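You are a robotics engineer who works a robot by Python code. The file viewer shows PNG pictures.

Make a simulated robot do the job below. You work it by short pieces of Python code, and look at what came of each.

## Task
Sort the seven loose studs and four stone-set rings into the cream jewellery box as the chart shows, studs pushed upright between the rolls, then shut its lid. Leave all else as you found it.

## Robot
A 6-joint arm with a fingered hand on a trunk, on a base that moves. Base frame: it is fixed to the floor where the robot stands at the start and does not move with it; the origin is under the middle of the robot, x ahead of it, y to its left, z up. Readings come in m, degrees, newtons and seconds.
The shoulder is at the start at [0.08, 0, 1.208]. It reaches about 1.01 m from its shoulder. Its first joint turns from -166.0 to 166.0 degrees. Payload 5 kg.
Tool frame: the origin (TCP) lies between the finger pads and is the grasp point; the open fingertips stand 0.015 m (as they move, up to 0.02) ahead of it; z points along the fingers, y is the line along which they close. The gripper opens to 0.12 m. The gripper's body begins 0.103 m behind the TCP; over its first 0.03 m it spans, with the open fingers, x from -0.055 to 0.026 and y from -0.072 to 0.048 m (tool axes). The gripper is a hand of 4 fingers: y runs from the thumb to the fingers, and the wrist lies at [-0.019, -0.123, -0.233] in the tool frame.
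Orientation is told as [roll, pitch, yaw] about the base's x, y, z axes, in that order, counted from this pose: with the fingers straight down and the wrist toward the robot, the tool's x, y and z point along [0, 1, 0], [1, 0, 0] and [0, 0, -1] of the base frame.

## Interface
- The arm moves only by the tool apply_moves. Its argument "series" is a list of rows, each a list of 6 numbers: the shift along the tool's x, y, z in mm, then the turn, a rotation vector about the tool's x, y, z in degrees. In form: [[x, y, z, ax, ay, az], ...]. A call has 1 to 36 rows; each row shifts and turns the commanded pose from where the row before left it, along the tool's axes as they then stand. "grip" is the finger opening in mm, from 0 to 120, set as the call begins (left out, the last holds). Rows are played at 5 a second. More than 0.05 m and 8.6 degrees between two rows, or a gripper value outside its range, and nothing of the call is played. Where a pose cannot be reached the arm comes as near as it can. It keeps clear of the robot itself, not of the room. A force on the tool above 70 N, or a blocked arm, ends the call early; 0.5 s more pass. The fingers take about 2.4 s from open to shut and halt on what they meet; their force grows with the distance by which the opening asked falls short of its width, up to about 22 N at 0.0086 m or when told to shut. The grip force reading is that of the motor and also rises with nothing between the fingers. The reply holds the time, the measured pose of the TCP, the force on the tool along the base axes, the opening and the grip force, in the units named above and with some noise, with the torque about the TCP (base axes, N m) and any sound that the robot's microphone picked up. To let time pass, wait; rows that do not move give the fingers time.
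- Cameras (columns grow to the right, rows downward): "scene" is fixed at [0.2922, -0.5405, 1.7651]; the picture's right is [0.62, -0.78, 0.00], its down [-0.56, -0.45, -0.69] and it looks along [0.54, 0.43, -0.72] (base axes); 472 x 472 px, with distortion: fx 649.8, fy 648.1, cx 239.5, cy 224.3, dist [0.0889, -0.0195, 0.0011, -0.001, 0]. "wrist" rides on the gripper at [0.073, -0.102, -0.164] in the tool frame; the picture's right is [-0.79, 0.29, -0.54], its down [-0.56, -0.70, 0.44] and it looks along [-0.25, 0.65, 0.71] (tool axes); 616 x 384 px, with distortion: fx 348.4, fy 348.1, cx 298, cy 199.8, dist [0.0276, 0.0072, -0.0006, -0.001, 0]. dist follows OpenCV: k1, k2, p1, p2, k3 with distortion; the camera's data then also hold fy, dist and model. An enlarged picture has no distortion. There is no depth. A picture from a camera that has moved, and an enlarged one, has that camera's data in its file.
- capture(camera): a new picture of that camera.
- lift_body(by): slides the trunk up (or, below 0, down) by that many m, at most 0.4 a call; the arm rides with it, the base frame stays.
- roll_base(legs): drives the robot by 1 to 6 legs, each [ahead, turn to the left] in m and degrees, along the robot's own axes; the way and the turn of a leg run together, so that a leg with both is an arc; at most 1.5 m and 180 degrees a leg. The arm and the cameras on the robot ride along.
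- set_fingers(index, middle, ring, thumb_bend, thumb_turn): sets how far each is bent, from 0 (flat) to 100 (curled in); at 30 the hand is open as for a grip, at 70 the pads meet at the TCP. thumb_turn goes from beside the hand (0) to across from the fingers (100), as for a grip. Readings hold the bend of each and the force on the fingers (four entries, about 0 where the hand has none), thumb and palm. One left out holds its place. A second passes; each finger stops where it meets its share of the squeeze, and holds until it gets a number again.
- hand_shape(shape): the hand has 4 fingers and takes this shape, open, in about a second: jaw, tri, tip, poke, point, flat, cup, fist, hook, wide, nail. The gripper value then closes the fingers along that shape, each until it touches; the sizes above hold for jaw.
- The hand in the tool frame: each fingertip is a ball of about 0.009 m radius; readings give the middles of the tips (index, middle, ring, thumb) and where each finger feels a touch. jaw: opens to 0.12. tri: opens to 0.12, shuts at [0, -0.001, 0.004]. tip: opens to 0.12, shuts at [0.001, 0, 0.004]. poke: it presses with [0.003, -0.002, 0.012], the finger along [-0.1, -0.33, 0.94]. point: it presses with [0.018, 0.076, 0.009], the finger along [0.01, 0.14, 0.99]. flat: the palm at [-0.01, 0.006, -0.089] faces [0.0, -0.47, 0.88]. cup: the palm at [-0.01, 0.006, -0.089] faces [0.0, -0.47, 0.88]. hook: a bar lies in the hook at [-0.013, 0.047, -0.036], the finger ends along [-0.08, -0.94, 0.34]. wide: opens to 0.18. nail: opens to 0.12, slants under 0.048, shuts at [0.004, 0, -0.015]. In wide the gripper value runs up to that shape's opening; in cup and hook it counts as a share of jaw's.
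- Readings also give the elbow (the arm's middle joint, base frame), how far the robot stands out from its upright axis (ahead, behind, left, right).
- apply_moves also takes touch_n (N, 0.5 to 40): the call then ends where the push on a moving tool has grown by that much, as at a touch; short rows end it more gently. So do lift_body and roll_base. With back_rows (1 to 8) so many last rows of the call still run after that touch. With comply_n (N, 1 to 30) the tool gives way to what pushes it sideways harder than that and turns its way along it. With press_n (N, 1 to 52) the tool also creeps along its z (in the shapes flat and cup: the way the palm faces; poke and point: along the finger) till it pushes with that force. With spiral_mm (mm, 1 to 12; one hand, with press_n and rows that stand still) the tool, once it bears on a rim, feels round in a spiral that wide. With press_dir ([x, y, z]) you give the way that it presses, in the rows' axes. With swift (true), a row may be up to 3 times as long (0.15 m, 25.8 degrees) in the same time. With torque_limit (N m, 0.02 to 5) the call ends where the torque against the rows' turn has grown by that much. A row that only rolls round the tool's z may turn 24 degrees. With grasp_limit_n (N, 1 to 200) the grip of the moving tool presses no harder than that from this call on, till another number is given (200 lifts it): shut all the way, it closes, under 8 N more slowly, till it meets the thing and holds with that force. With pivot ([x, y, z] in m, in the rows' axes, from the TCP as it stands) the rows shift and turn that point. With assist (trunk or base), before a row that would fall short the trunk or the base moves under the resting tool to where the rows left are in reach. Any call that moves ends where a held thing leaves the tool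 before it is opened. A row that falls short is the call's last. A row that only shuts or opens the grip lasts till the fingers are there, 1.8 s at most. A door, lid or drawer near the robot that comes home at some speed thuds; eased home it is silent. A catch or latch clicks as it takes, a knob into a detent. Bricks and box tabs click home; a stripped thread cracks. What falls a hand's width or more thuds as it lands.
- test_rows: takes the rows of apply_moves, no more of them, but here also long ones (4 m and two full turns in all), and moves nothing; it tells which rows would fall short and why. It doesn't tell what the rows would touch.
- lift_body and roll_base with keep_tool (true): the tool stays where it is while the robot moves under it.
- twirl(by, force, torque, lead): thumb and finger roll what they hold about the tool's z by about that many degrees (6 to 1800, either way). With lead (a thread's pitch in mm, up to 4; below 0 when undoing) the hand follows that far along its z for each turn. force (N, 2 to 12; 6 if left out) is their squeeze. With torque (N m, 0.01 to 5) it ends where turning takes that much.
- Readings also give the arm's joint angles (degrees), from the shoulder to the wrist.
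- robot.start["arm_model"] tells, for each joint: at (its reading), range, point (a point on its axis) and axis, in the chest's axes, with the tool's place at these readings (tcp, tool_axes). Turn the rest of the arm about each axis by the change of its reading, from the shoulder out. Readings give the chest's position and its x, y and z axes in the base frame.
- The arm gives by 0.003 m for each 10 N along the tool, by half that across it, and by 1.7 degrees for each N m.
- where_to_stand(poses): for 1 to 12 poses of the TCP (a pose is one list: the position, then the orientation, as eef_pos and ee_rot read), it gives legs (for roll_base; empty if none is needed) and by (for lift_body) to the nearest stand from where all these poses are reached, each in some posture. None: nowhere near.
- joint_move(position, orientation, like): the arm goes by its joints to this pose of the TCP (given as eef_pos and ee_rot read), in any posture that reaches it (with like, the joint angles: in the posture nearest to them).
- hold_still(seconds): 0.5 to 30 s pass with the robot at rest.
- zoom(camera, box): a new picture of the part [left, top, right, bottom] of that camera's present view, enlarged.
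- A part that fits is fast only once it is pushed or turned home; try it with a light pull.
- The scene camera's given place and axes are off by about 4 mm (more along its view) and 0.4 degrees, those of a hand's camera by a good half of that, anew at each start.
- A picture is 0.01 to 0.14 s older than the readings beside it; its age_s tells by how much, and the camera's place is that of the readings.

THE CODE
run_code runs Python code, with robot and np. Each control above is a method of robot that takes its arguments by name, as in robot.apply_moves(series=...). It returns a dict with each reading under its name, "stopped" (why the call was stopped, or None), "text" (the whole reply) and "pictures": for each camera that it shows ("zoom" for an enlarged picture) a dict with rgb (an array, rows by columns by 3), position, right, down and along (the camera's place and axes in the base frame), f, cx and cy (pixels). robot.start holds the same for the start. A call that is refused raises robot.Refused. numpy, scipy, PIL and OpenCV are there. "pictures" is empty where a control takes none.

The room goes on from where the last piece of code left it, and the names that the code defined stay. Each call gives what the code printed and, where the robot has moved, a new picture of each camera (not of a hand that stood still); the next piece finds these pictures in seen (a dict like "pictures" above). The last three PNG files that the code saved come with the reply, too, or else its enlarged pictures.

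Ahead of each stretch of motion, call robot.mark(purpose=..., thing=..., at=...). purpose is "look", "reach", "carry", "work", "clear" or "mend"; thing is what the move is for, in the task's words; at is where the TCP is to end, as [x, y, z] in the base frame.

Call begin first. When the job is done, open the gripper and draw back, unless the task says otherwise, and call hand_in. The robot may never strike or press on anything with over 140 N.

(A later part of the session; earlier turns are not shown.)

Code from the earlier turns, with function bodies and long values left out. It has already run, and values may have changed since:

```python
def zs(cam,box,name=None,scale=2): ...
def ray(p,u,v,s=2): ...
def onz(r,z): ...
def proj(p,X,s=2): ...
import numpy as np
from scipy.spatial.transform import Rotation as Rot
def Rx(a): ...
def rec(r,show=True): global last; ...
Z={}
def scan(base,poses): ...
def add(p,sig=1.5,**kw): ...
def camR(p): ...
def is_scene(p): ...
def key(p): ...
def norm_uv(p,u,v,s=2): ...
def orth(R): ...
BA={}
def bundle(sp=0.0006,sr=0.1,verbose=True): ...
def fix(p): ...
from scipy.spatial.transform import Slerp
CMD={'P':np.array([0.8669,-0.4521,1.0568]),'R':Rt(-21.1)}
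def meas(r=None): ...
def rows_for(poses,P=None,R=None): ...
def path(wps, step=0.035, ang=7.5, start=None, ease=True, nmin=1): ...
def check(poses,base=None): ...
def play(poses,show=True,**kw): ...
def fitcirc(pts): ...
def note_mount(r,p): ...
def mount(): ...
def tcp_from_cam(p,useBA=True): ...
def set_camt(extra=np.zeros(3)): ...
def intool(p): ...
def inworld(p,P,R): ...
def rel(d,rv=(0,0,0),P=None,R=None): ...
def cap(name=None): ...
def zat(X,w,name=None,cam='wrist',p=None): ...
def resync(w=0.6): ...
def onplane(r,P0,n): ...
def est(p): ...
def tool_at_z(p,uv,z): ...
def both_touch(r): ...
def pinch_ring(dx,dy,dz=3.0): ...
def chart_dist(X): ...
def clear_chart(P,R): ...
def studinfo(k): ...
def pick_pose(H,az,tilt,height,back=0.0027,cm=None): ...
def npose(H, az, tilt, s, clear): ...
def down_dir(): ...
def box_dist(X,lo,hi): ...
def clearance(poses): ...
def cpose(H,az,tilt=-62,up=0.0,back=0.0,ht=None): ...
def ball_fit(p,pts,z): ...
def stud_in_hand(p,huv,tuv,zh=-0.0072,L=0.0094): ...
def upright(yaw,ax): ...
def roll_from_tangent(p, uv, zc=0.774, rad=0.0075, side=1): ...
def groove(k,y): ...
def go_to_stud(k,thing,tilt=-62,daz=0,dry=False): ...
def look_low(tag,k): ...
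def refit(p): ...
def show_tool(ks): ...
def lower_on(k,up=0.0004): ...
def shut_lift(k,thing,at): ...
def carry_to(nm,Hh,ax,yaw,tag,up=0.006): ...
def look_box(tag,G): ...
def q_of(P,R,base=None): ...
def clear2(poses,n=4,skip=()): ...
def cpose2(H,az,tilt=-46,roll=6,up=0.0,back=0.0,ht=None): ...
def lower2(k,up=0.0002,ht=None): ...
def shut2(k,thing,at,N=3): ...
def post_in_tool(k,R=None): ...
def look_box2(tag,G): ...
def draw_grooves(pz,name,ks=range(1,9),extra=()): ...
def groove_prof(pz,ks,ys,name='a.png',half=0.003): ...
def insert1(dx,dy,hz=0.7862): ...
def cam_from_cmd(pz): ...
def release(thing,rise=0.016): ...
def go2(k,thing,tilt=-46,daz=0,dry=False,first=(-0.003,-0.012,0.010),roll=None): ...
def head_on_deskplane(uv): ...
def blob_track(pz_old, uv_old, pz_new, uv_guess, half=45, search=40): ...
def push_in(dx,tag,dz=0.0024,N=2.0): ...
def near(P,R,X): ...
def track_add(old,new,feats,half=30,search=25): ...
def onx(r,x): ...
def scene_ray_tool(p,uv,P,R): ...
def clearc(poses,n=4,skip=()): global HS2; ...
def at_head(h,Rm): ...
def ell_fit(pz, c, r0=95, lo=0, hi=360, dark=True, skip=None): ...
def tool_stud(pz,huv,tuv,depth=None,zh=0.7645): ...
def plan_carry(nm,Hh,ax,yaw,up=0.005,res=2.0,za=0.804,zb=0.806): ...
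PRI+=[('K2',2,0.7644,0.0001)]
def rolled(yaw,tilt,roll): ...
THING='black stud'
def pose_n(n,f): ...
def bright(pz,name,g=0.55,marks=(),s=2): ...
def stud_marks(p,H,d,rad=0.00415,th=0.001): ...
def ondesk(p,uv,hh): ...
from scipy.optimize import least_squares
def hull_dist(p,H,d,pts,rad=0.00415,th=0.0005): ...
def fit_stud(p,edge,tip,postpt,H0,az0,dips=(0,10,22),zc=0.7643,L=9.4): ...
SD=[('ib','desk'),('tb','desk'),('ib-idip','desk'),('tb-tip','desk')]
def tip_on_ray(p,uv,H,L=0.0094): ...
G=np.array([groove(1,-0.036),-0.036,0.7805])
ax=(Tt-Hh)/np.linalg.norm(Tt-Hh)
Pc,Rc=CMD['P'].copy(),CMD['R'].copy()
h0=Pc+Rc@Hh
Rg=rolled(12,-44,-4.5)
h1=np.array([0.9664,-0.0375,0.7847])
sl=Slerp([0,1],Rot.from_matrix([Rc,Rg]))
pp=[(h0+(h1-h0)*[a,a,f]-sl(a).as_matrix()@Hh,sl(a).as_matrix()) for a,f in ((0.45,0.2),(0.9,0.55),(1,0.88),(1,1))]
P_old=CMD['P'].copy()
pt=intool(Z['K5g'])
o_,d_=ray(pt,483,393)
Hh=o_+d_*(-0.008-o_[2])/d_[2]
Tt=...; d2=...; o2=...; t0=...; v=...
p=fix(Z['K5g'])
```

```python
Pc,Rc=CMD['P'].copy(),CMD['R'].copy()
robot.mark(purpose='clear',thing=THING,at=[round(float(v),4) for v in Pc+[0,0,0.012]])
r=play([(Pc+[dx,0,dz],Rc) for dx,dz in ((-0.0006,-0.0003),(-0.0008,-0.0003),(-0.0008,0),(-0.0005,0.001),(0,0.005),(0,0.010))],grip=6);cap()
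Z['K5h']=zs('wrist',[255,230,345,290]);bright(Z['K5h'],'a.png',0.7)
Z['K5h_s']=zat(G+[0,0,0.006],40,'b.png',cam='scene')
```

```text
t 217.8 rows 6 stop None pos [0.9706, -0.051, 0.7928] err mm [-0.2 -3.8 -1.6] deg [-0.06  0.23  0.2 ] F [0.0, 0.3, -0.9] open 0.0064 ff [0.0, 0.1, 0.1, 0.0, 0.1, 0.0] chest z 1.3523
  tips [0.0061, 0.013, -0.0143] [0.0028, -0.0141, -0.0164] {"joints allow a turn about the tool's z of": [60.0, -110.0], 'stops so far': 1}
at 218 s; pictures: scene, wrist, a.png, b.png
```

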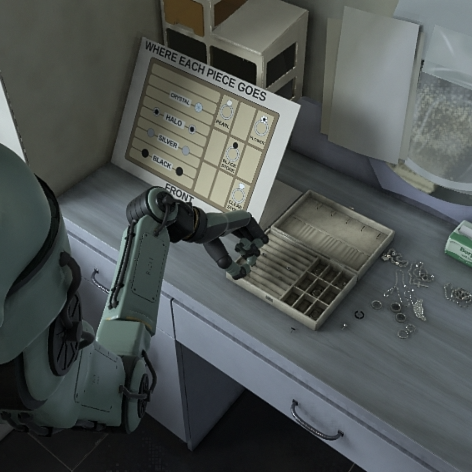

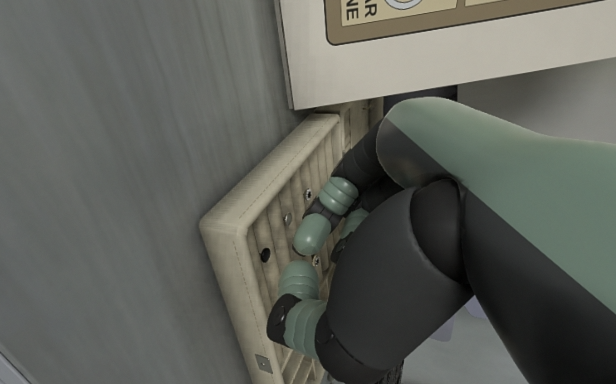

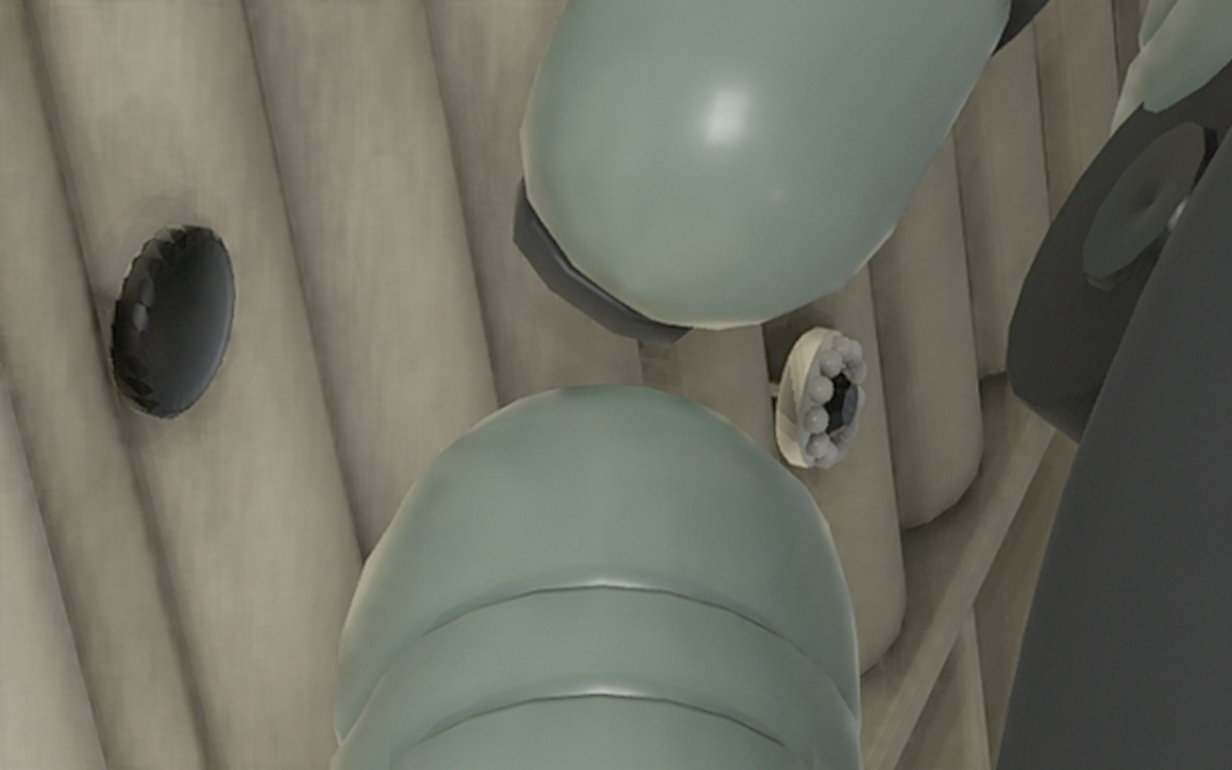

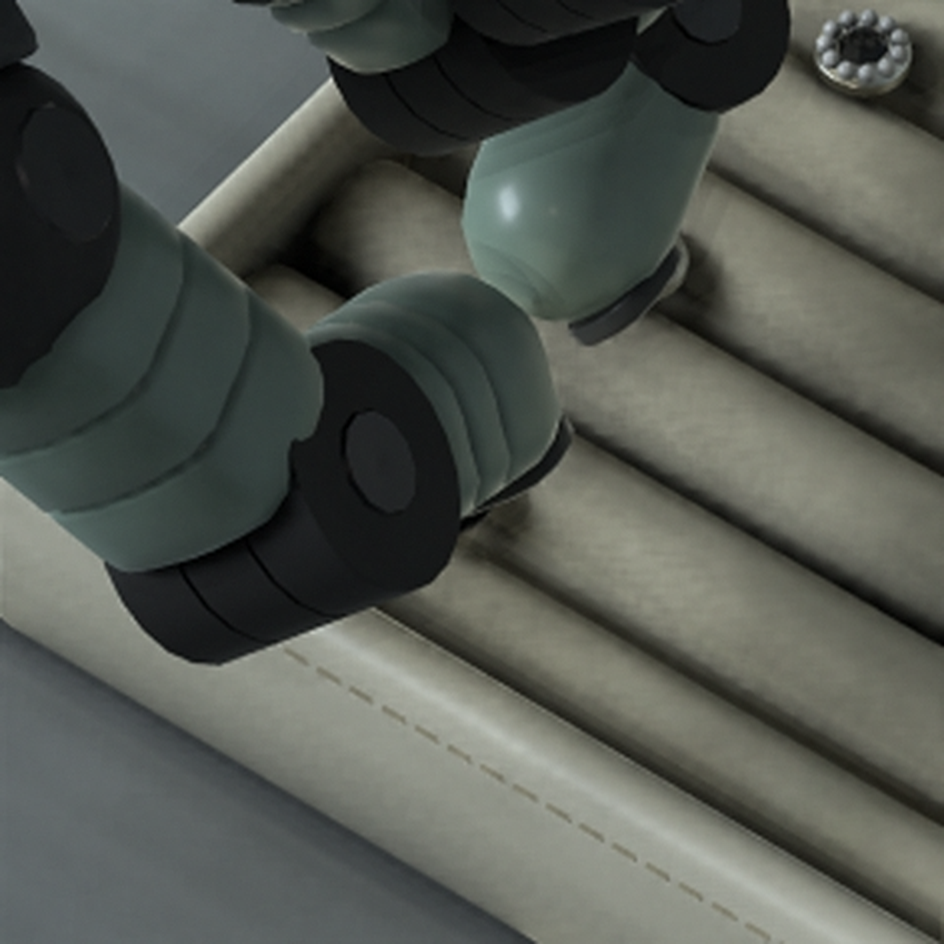

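```python
Z['K5h_2']=zs('wrist',[240,180,340,242],'b.png')
Z['K5h_3']=zs('wrist',[245,240,293,270]);bright(Z['K5h_3'],'a.png',0.6)
Z['K5h_l']=zs('wrist',[130,110,440,384],'c.png')
for nm in ('K5h','K5h_l','K5h_2'):
    p=fix(Z[nm]);print(nm,{f:tuple(int(v) for v in np.round(proj(p,BA['X'][f]))) for f in ('S3L','H5L','H5R','FLtop_in','BLtop_in','clasp','chartcorner')})
```

```text
K5h {'S3L': (485, -138), 'H5L': (729, -450), 'H5R': (838, 402), 'FLtop_in': (-33, 38), 'BLtop_in': (1134, -1387), 'clasp': (169, 1710), 'chartcorner': (518, -1540)}
K5h_l {'S3L': (629, 308), 'H5L': (682, 240), 'H5R': (706, 427), 'FLtop_in': (515, 347), 'BLtop_in': (771, 34), 'clasp': (559, 715), 'chartcorner': (636, 0)}
K5h_2 {'S3L': (614, 487), 'H5L': (848, 188), 'H5R': (953, 1005), 'FLtop_in': (117, 656), 'BLtop_in': (1237, -712), 'clasp': (311, 2261), 'chartcorner': (645, -858)}
at 218 s; pictures: b.png, a.png, c.png
```

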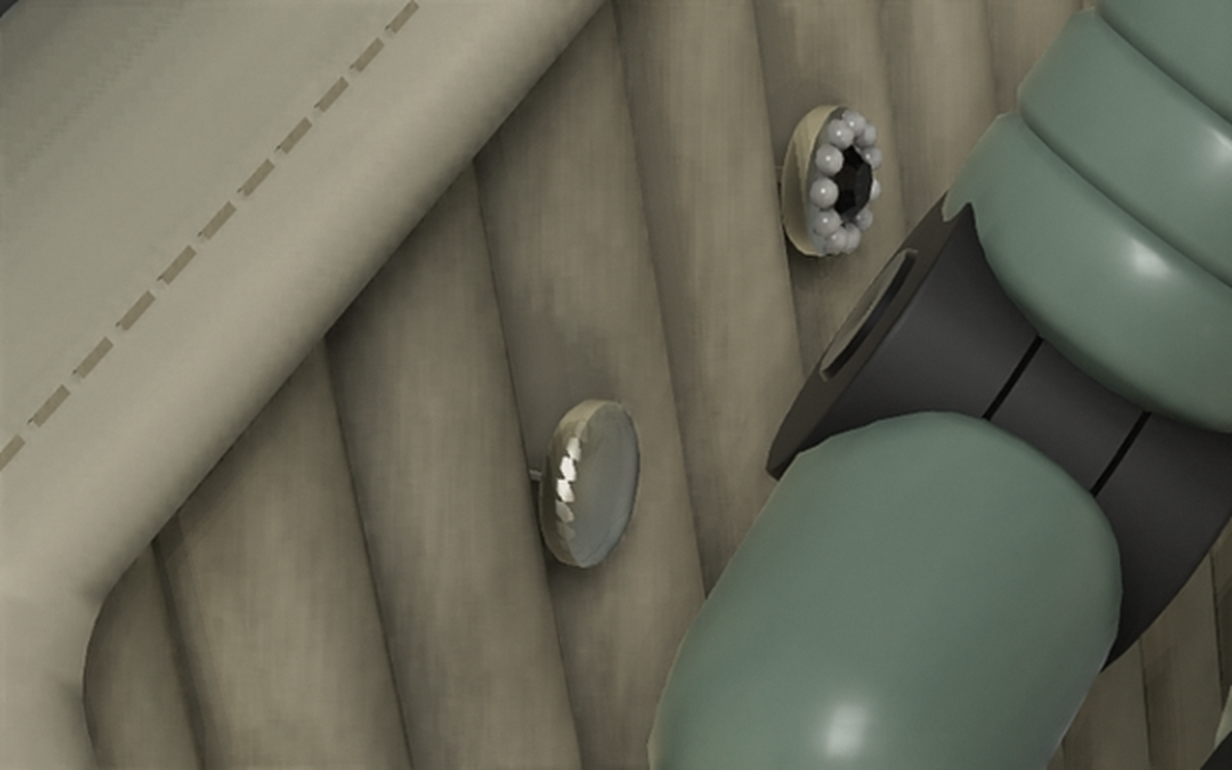

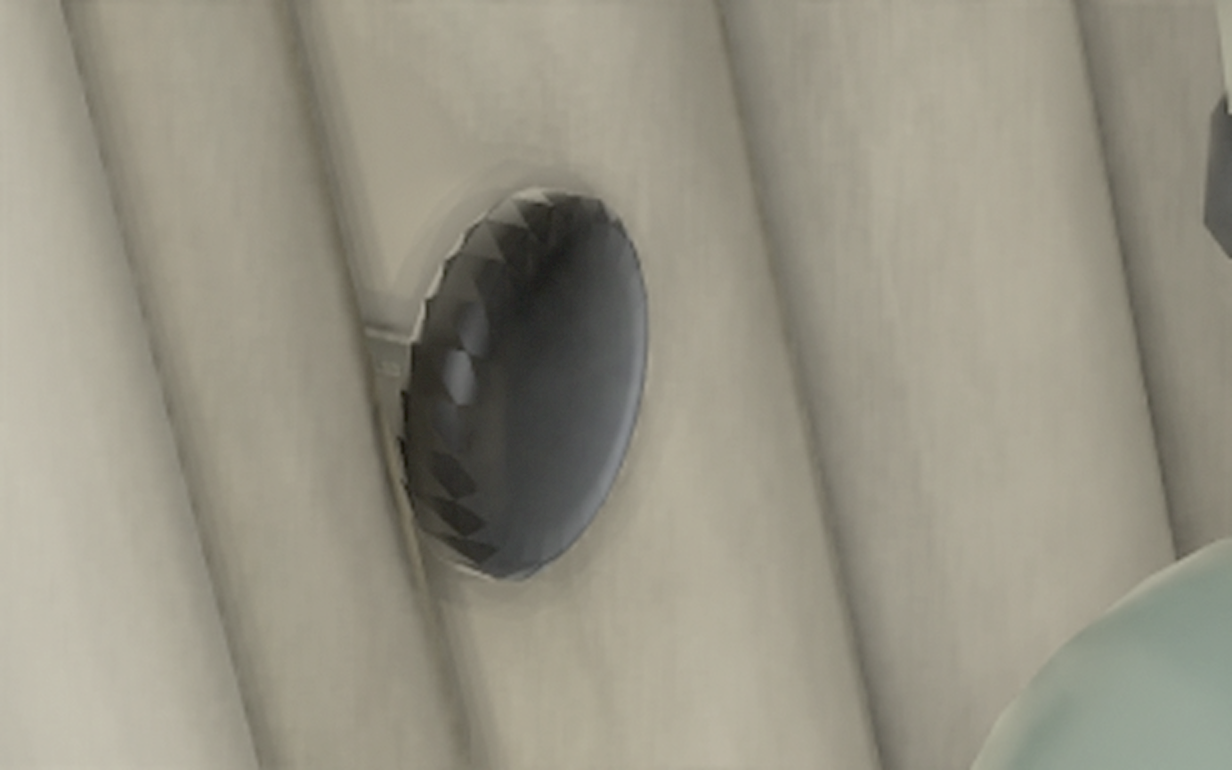

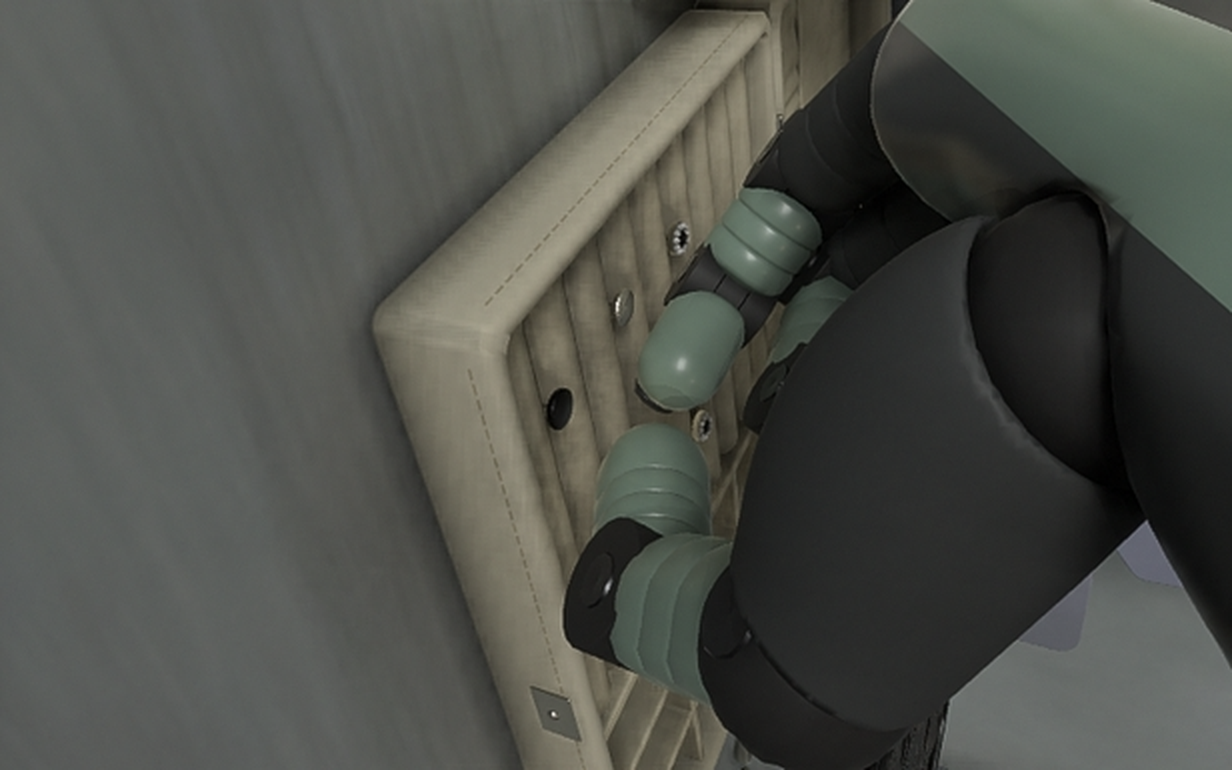

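```python
add(Z['K5h_2'],sig=3,S3L=(589,484),H5L=(829,180));add(Z['K5h'],sig=3,H5R=(819,398));add(Z['K5h_2'],sig=8,FLtop_in=(92,640))
add(Z['K5h_l'],sig=1.5,clasp=(555,714));add(Z['K5h_l'],sig=3,BLtop_in=(766,32))
add(Z['K5h_3'],sig=5,K1L=(524,384));PRI.append(('K1L',2,0.7811,0.0003));BA['X']['K1L']=np.array([0.966,-0.034,0.7811])
refit(Z['K5h']);print(meas()[0],BA['X']['K1L'],groove(1,BA['X']['K1L'][1]))
def fit_tilt(p,edge,H0,rad=0.004,th=0.0004):
    def mod(x): return H0+[x[0]*1e-3,x[1]*1e-3,0],np.array([x[2]/57.3,x[3]/57.3,-1.])
    def f(y):
        x=y-50;H,d=mod(x);return np.r_[hull_dist(p,H,d,edge,rad+x[4]*1e-3,th)]
    s=least_squares(f,np.zeros(5)+50,diff_step=1e-3,x_scale=[1,1,10,10,0.3]);x=s.x-50
    print('H',mod(x)[0],'post lean x %.1f y %.1f'%(x[2],x[3]),'R %.2f'%(rad*1e3+x[4]),'rms %.1f'%np.sqrt(np.mean(s.fun**2)))
fit_tilt(fix(Z['K5h_3']),[(545,188),(595,197),(628,230),(647,290),(646,370),(625,460),(590,525),(550,565),(510,580),(465,568),(420,530),(402,460),(403,390),(412,340),(440,270),(480,218)],BA['X']['K1L'])
fit_tilt(fix(Z['K5h_2']),[(605,400),(628,410),(640,460),(630,515),(608,555),(585,568),(555,558),(539,515),(542,470),(555,432),(580,406)],BA['X']['S3L'])
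```

```text
['rms 0.5067693793232416']
pose [ 0.9711 -0.0482  0.7937] [-43.5   4.7  12.1] noise [ 0.73  0.23  0.07 -0.01  0.08  0.01]
[ 0.9706 -0.051   0.7928] [ 0.9652 -0.0339  0.7811] 0.9659274333720158
H [ 0.9653 -0.034   0.7811] post lean x 3.6 y -3.7 R 4.19 rms 0.9
H [ 0.9961 -0.031   0.781 ] post lean x 5.4 y -1.4 R 4.23 rms 0.8
at 218 s; pictures: none, as the robot has not moved
```

```python
HD=np.array([0.0031,-0.001,-0.0092])
H,az=studinfo('b1');print(H,az)
Rg=rolled(92,-17,0);tgf=H-Rg@HD;print('final',q_of(tgf,Rg),clear2([(tgf,Rg)],4,SD))
Pc,Rc=CMD['P'].copy(),CMD['R'].copy();sl=Slerp([0,1],Rot.from_matrix([Rc,Rg]));h0=Pc+Rc@HD
def hp(h,f): r_=sl(f).as_matrix();return (np.array(h)-r_@HD,r_)
pp=path([hp(h0+[-0.002,-0.004,0.008],0.07),hp([0.935,-0.11,0.812],0.5),hp([H[0]-0.002,H[1]+0.004,0.797],0.88),hp(H+[-0.001,0,0.008],1)],step=0.036,ang=7.6)
print(len(pp),check(pp),clear2(pp,5))
robot.mark(purpose='reach',thing=THING,at=[round(float(v),4) for v in tgf])
r=play(pp,grip=12);cap()
Z['b1a']=zs('wrist',[255,230,345,290]);bright(Z['b1a'],'a.png',0.6)
Z['b1a_l']=zs('wrist',[130,110,440,384],'b.png')
for nm in ('b1a','b1a_l'):
    p=fix(Z[nm]);print(nm,{f:tuple(int(v) for v in np.round(proj(p,BA['X'][f]))) for f in ('b1','b1t','clasp','K1L','S3L','S3R','FLtop_in','chartcorner')})
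```

```text
[ 0.9237 -0.1779  0.7646] -175.20268302593877
final ([-10.0, 14.0, 86.0, 40.0, -92.0, -105.0], 23) [('mpip/front', 4.3), ('idip/desk', 7.7), ('tip/desk', 8.3), ('mpip/cells', 10.7)]
11 ('margin 21, max step 13', array([ -10.,   14.,   87.,   40.,  -94., -104.])) [('ib/desk', 8.2), ('tb/desk', 10.1), ('mpip/front', 10.7), ('ib-idip/desk', 10.7), ('tb-tip/desk', 12.1)]
t 220.4 rows 11 stop None pos [0.9271, -0.1781, 0.7657] err mm [-1.2 -1.4  1. ] deg [-0.3  -0.01 -0.2 ] F [-0.2, -1.0, 0.1] open 0.0105 ff [0.1, 0.0, 0.1, 0.1, 0.0, 0.0] chest z 1.3523
  tips [0.0052, 0.0153, -0.0138] [0.0028, -0.0158, -0.0156] {"joints allow a turn about the tool's z of": [220.0, -50.0], 'stops so far': 1}
b1a {'b1': (441, 468), 'b1t': (258, 373), 'clasp': (1264, -395), 'K1L': (1706, -924), 'S3L': (1920, -626), 'S3R': (1804, 46), 'FLtop_in': (1717, -1374), 'chartcorner': (2101, -442)}
b1a_l {'b1': (619, 442), 'b1t': (579, 421), 'clasp': (800, 252), 'K1L': (897, 136), 'S3L': (944, 201), 'S3R': (918, 349), 'FLtop_in': (899, 37), 'chartcorner': (984, 242)}
at 220 s; pictures: scene, wrist, a.png, b.png
```

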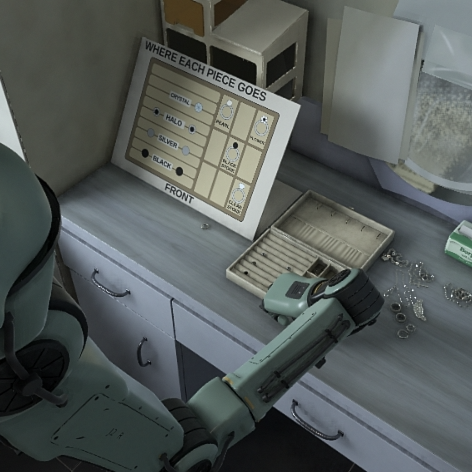

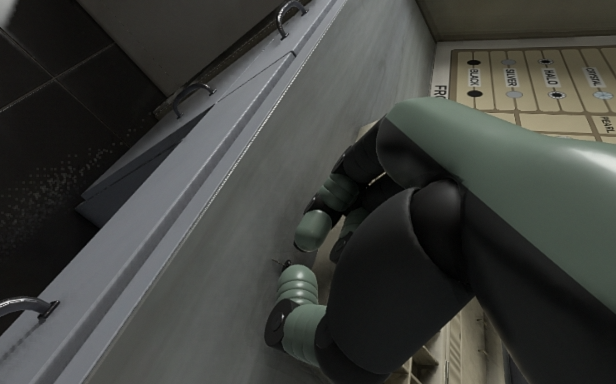

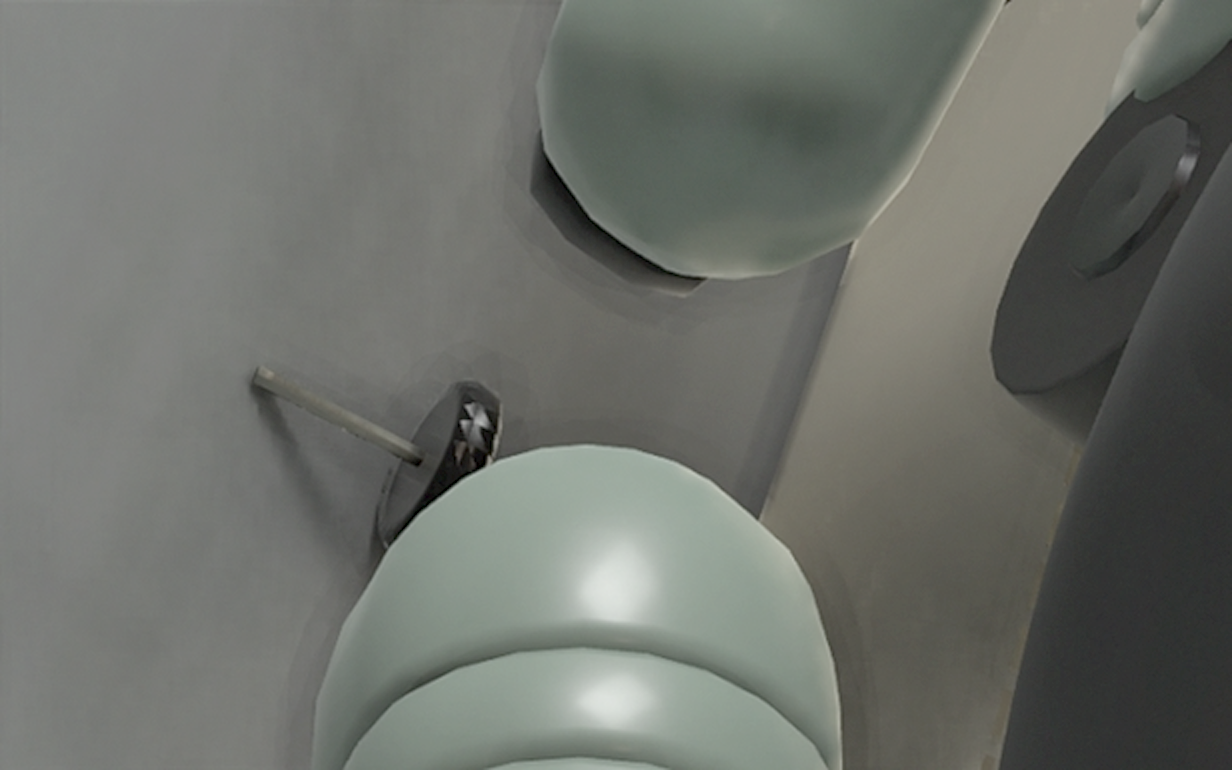

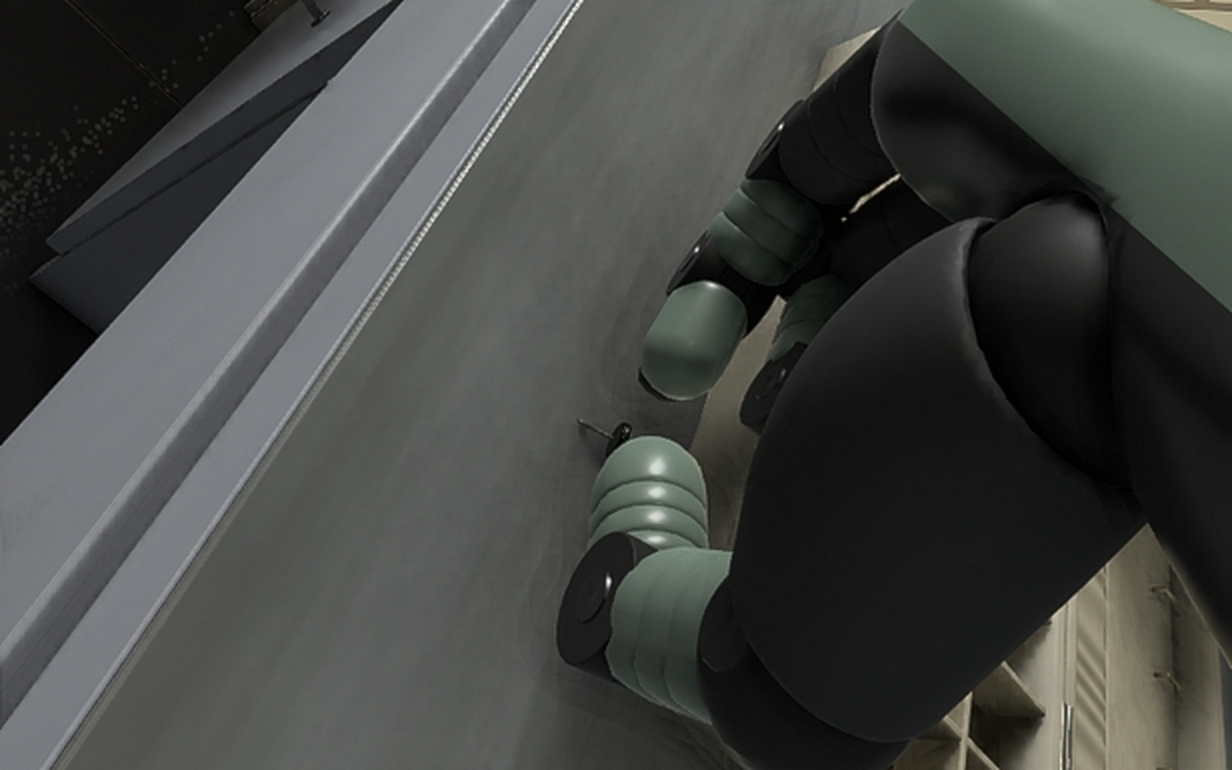

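```python
add(Z['b1a'],sig=3,b1=(440,467),b1t=(260,378));refit(Z['b1a']);H,az=studinfo('b1');print(H,az%360,meas()[0])
q=cam_from_cmd(Z['b1a']);H6=onz(ray(q,440,467),0.7644);T6=onz(ray(q,260,378),0.7607);d6=(T6-H6)/np.linalg.norm(T6-H6);print(H6,T6,CMD['R'].T@d6,CMD['R'].T@(H6-CMD['P']))
Pc,Rc=CMD['P'].copy(),CMD['R'].copy();h0=Pc+Rc@HD;h1=H6+[0,0,0.0004]
print(h1-h0)
r=play([(Pc+(h1-h0)*[a,a,f],Rc) for a,f in ((0.6,0.35),(1,0.72),(1,0.93),(1,1))]);cap()
Z['b1b']=zs('wrist',[255,230,345,290])
bright(Z['b1b'],'a.png',0.6,marks=stud_marks(intool(Z['b1b']),HD,Rc.T@d6,0.0041,0.0007))
```

```text
['rms 0.5079178645059059']
pose [ 0.929  -0.1773  0.7655] [-17.1   0.5  91.7] noise [-0.01 -0.09 -0.08  0.01  0.    0.  ]
[ 0.9237 -0.1778  0.7646] 185.43850760055048 [ 0.9271 -0.1781  0.7657]
[ 0.9237 -0.1777  0.7644] [ 0.9154 -0.1785  0.7607] [ 0.9917 -0.0512  0.1178] [ 0.0054 -0.0002 -0.0005]
[ 0.0004  0.0007 -0.0086]
t 221.3 rows 4 stop None pos [0.9281, -0.1756, 0.7567] err mm [-1.2  1.  -0.2] deg [-0.01  0.13 -0.24] F [-0.2, -0.4, 0.0] open 0.0106 ff [0.6, 0.0, 0.0, 0.0, 0.0, 0.1] chest z 1.3523
  tips [0.0052, 0.0146, -0.0146] [0.0028, -0.0158, -0.0156] {'touch': [[0.01, 0.0096, -0.0062], None, None, None], "joints allow a turn about the tool's z of": [230.0, -60.0], 'stops so far': 1}
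at 221 s; pictures: scene, wrist, a.png
```

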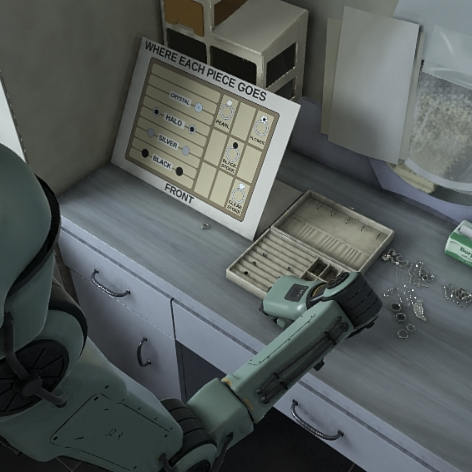

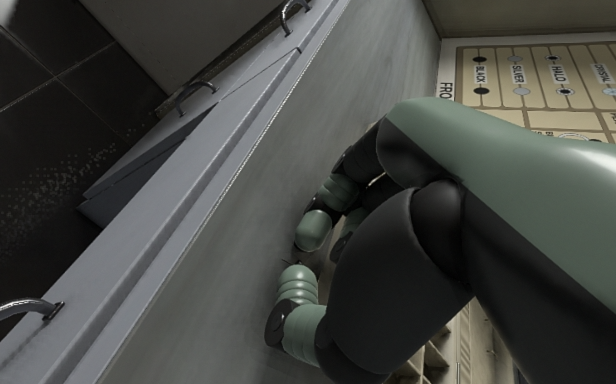

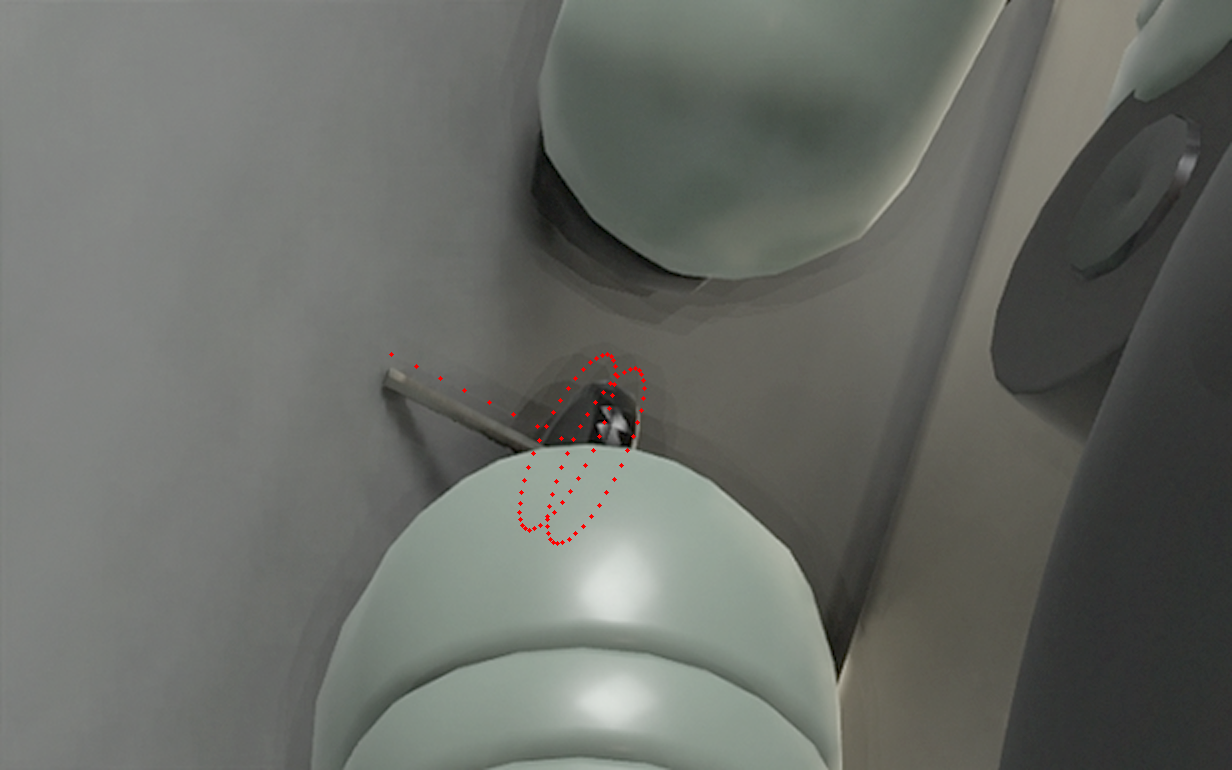

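```python
resync(0.4)
Pc,Rc=CMD['P'].copy(),CMD['R'].copy()
r=play([(Pc+[0,-0.0003,0.0002],Rc)]*5,grip=0,grasp_limit_n=3);cap()
Z['b1c']=zs('wrist',[255,230,345,290])
bright(Z['b1c'],'a.png',0.6,marks=stud_marks(intool(Z['b1c']),HD,Rc.T@d6,0.0041,0.0007))
```

```text
t 222.9 rows 5 stop None pos [0.9279, -0.1757, 0.757] err mm [-1.   0.8 -0.3] deg [-0.01  0.1  -0.15] F [-0.7, -0.1, 2.1] open 0.0014 ff [4.0, 0.0, 0.0, 0.0, 3.0, 0.0] chest z 1.3523
  tips [0.0058, 0.0103, -0.0139] [0.0029, -0.0114, -0.0155] {'mean force': [-0.03, 0.36, 1.65], 'touch': [[0.0035, 0.0038, -0.006], None, None, [0.0012, -0.0044, -0.0062]], "joints allow a turn about the tool's z of": [230.0, -60.0], 'stops so far': 1}
at 223 s; pictures: scene, wrist, a.png
```

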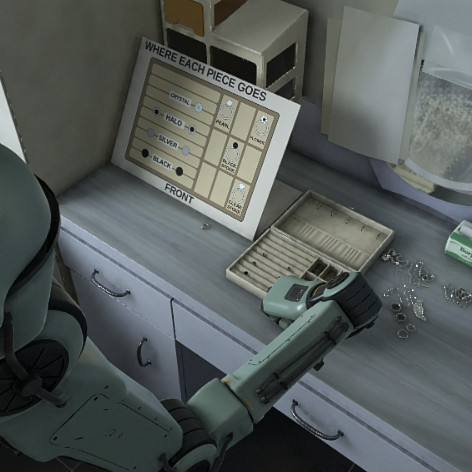

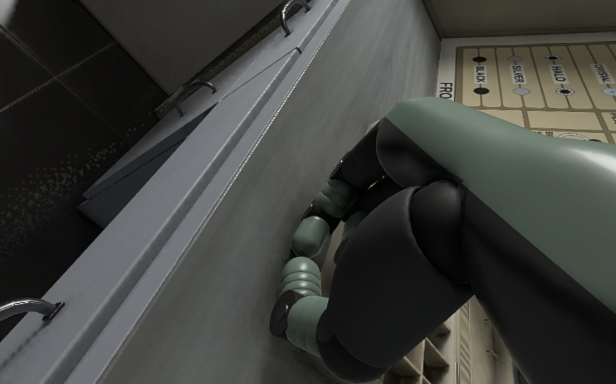

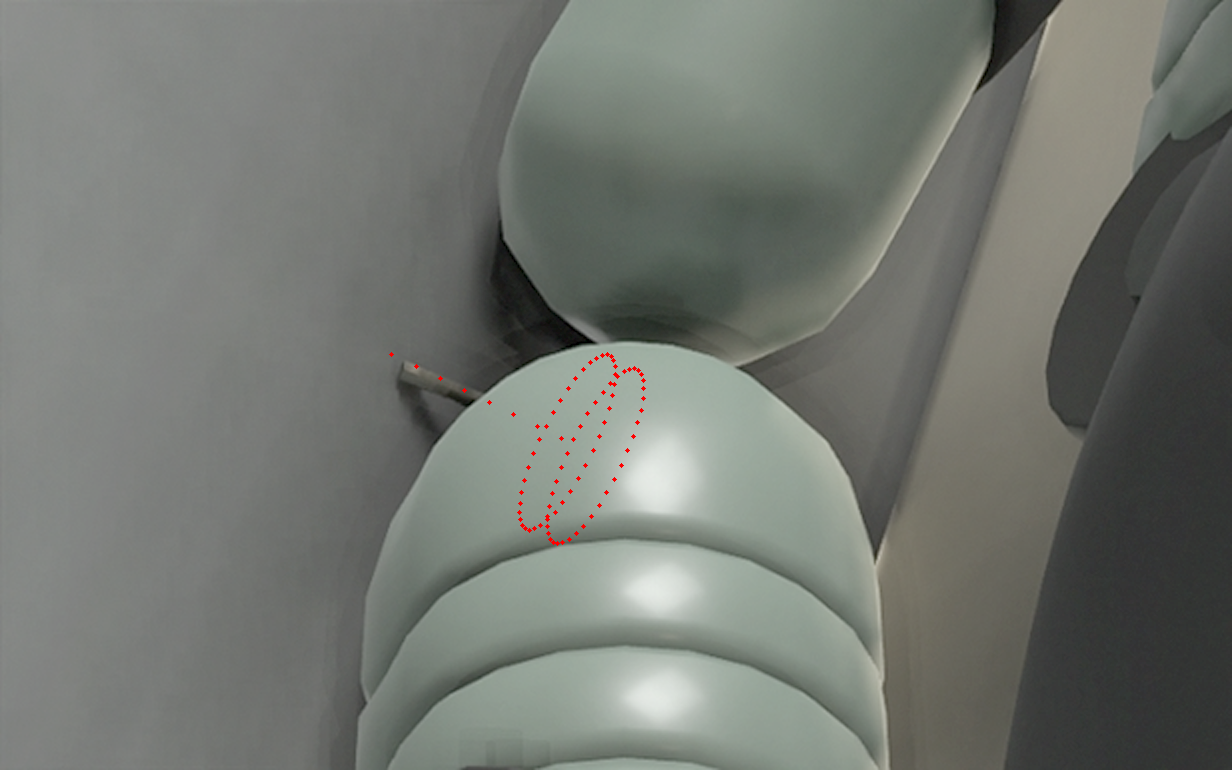

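```python
resync(0.5)
G=np.array([groove(1,-0.094),-0.094,0.7805])
robot.mark(purpose='carry',thing=THING,at=[0.971,-0.105,0.783])
Pc,Rc=CMD['P'].copy(),CMD['R'].copy()
r=play([(Pc+[0,0,dz],Rc) for dz in (0.0012,0.005,0.011,0.015)]);cap()
Z['b1d']=zs('wrist',[255,230,345,290])
bright(Z['b1d'],'a.png',0.6,marks=stud_marks(intool(Z['b1d']),HD,Rc.T@d6,0.0041,0.0007))
```

```text
t 224.1 rows 4 stop None pos [0.9282, -0.1771, 0.7745] err mm [-0.3 -1.   2.1] deg [ 0.   -0.03  0.03] F [-0.2, -0.2, 0.3] open 0.001 ff [2.7, 0.0, 0.0, 0.0, 2.8, 0.0] chest z 1.3523
  tips [0.0058, 0.0103, -0.0139] [0.0029, -0.0114, -0.0155] {'touch': [[0.0012, 0.0044, -0.0066], None, None, [0.0009, -0.0032, -0.0067]], "joints allow a turn about the tool's z of": [220.0, -50.0], 'stops so far': 1}
at 224 s; pictures: scene, wrist, a.png
```

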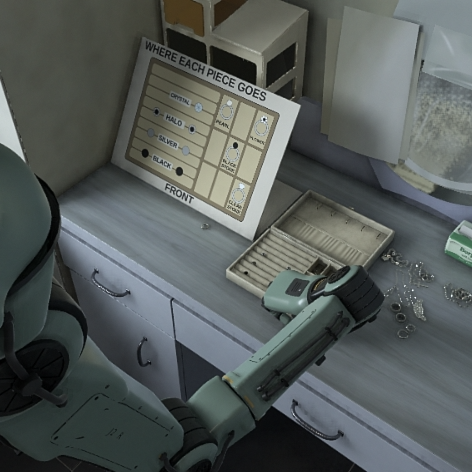

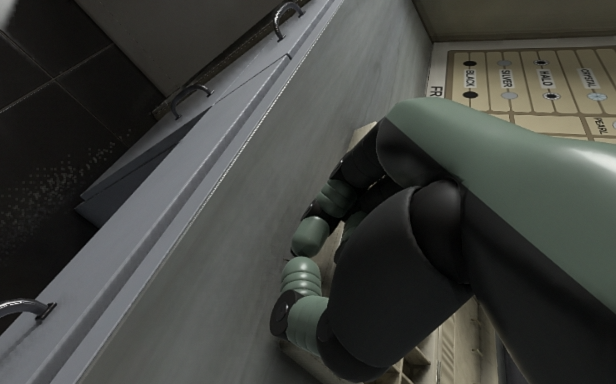

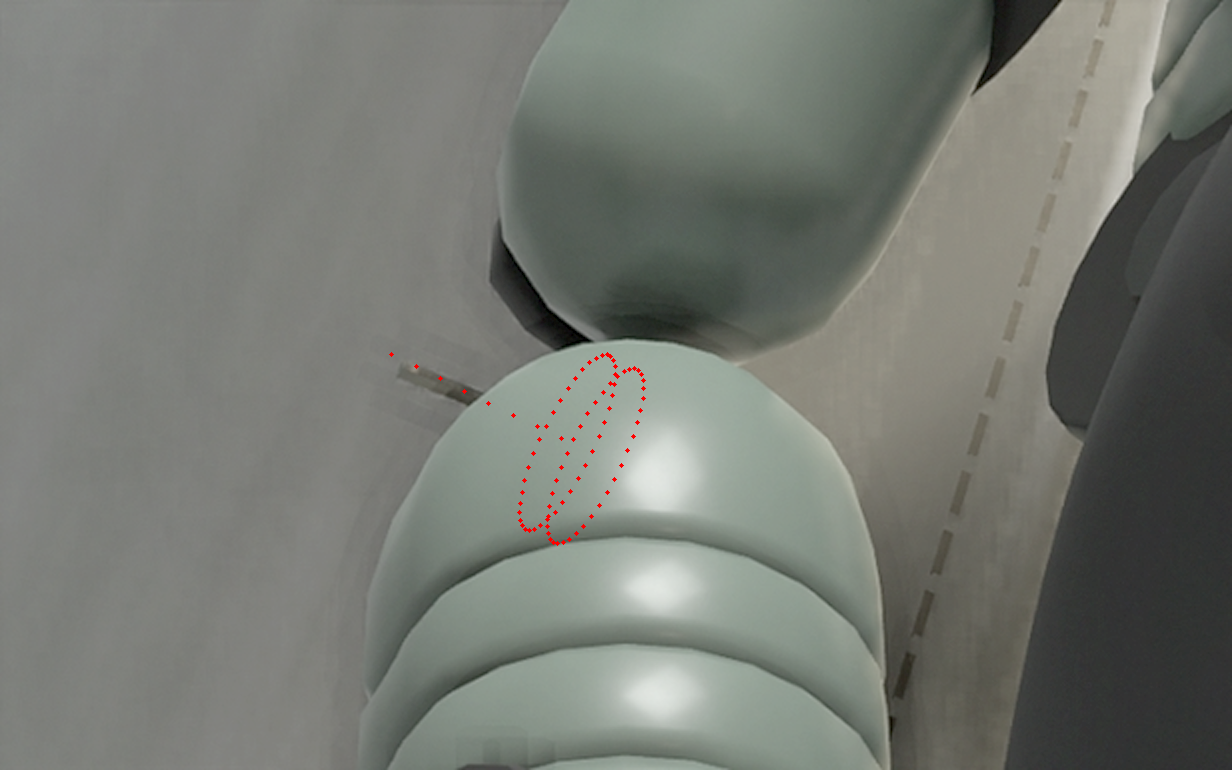

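```python
pt=intool(Z['b1d']);ax=np.array([0.99,-0.07,0.12]);ax/=np.linalg.norm(ax)
o_,d_=ray(pt,401,371);Hh=o_+d_*(-0.008+0.0094*ax[2]-o_[2])/d_[2]-0.0094*ax;print(Hh)
resync(0.6)
Pc,Rc=CMD['P'].copy(),CMD['R'].copy();h0=Pc+Rc@Hh
NC={'inc':((0.011,0.0035,-0.0062),0.0001),'tnc':((0.0105,-0.0045,-0.0067),0.0001)}
def rollz(x):
    xs=np.array([groove(k,-0.094)-0.00765 for k in range(1,10)]);dx=np.abs(xs-x).min();return 0.7732+np.sqrt(max(0.0075**2-dx**2,0))
for yaw in (-5,0,5):
  for tilt in (-34,-40):
    Rg=rolled(yaw,tilt,-2);v=Rg@ax;Hw=np.array([G[0],-0.0965,0.787]);P=Hw-Rg@Hh
    print(yaw,tilt,'az %.0f dip %.0f'%(np.degrees(np.arctan2(v[1],v[0])),np.degrees(np.arcsin(-v[2]))),q_of(P,Rg),clearc([(P,Rg)],3),[round(((P+Rg@np.array(c[0]))[2]-rollz((P+Rg@np.array(c[0]))[0]))*1e3,1) for c in NC.values()])
```

```text
[ 0.0019 -0.0005 -0.008 ]
-5 -34 az 92 dip 41 ([-48.0, 17.0, 82.0, -44.0, -82.0, 20.0], 33) [('tb-tip/front', 0.1), ('ib/rolls', 0.3), ('tb/front', 1.1)] [np.float64(0.4), np.float64(1.8)]
-5 -40 az 93 dip 47 ([-50.0, 19.0, 77.0, -49.0, -83.0, 20.0], 32) [('tb-tip/front', -0.7), ('ib/rolls', -0.3), ('tb/front', 0.7)] [np.float64(-0.2), np.float64(1.1)]
0 -34 az 97 dip 41 ([-48.0, 15.0, 84.0, -42.0, -79.0, 15.0], 36) [('tb-tip/front', 0.1), ('ib/rolls', 0.3), ('tb/front', 0.7)] [np.float64(0.7), np.float64(1.4)]
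0 -40 az 98 dip 47 ([-50.0, 17.0, 81.0, -48.0, -80.0, 16.0], 35) [('tb-tip/front', -0.7), ('ib/rolls', -0.3), ('tb/front', 0.2)] [np.float64(0.1), np.float64(0.8)]
5 -34 az 102 dip 41 ([-47.0, 14.0, 87.0, -40.0, -76.0, 10.0], 39) [('tb-tip/front', 0.1), ('ib/rolls', 0.3), ('tb/front', 0.4)] [np.float64(1.1), np.float64(1.2)]
5 -40 az 103 dip 47 ([-49.0, 15.0, 84.0, -46.0, -76.0, 11.0], 39) [('tb-tip/front', -0.7), ('ib/rolls', -0.3), ('tb/front', -0.1)] [np.float64(0.4), np.float64(0.6)]
at 224 s; pictures: none, as the robot has not moved
```

```python
Rg=rolled(-5,-37,-2.5);h1=np.array([G[0],-0.0965,0.7935]);sl=Slerp([0,1],Rot.from_matrix([Rc,Rg]))
def hp(h,f): r_=sl(f).as_matrix();return (np.array(h)-r_@Hh,r_)
pp=path([hp(h0+[0.001,0.003,0.016],0.07),hp([0.945,-0.135,0.805],0.33),hp([0.9655,-0.100,0.802],0.68),hp(h1,1)],step=0.03,ang=7.6)
print(len(pp),check(pp),clearc(pp,5));print(np.array([p+r_@Hh for p,r_ in pp]))
r=play(pp);cap()
Z['b1e']=zs('wrist',[255,230,345,290]);bright(Z['b1e'],'a.png',0.7,marks=stud_marks(intool(Z['b1e']),Hh,ax,0.0041,0.0007))
Z['b1e_l']=zs('wrist',[130,110,440,384],'b.png')
Z['b1e_2']=zs('wrist',[180,130,340,230],'c.png')
Z['b1e_s']=zat(G+[0,0,0.006],40,cam='scene')
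for nm in ('b1e','b1e_l','b1e_2'):
    p=fix(Z[nm]);print(nm,{f:tuple(int(v) for v in np.round(proj(p,BA['X'][f]))) for f in ('K1L','S3L','H5L','S3R','H5R','FLtop_in','BLtop_in','clasp','chartcorner','divfront')})
```

```text
13 ('margin 22, max step 12', array([-49.,  18.,  80., -46., -83.,  19.])) [('tb/front', 6.3), ('tb-tip/front', 6.4), ('ib/rolls', 6.4), ('ib-idip/rolls', 8.5), ('tb/rolls', 11.1)]
[[ 0.9246 -0.1755  0.7925]
 [ 0.928  -0.1679  0.7999]
 [ 0.9352 -0.1536  0.8034]
 [ 0.943  -0.1388  0.8049]
 [ 0.9491 -0.1278  0.8048]
 [ 0.9555 -0.1169  0.8043]
 [ 0.9612 -0.1075  0.8034]
 [ 0.9649 -0.1013  0.8025]
 [ 0.9658 -0.0991  0.8013]
 [ 0.9664 -0.0979  0.7994]
 [ 0.9668 -0.097   0.7969]
 [ 0.9668 -0.0966  0.7947]
 [ 0.9666 -0.0965  0.7935]]
t 227.2 rows 13 stop None pos [0.9659, -0.1038, 0.7878] err mm [-0.4 -0.9 -0.5] deg [0.01 0.1  0.2 ] F [0.6, -0.4, 0.3] open 0.001 ff [2.5, 0.1, 0.0, 0.0, 2.5, 0.0] chest z 1.3523
  tips [0.0058, 0.0103, -0.0139] [0.0029, -0.0114, -0.0155] {'touch': [[0.0008, 0.0039, -0.0066], None, None, [0.0009, -0.0046, -0.0071]], "joints allow a turn about the tool's z of": [60.0, -120.0], 'stops so far': 1}
b1e {'K1L': (-294, -431), 'S3L': (4, -1085), 'H5L': (289, -1550), 'S3R': (553, -113), 'H5R': (736, -581), 'FLtop_in': (-888, -676), 'BLtop_in': (597, -2907), 'clasp': (195, 1009), 'chartcorner': (-316, -2936), 'divfront': (514, 1049)}
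b1e_l {'K1L': (457, 244), 'S3L': (523, 100), 'H5L': (586, -2), 'S3R': (643, 314), 'H5R': (684, 211), 'FLtop_in': (327, 190), 'BLtop_in': (653, -300), 'clasp': (565, 561), 'chartcorner': (453, -307), 'divfront': (635, 569)}
b1e_2 {'K1L': (377, 512), 'S3L': (556, 120), 'H5L': (726, -159), 'S3R': (884, 702), 'H5R': (994, 422), 'FLtop_in': (21, 365), 'BLtop_in': (911, -972), 'clasp': (670, 1375), 'chartcorner': (364, -990), 'divfront': (861, 1399)}
at 227 s; pictures: scene, wrist, a.png, b.png, c.png
```

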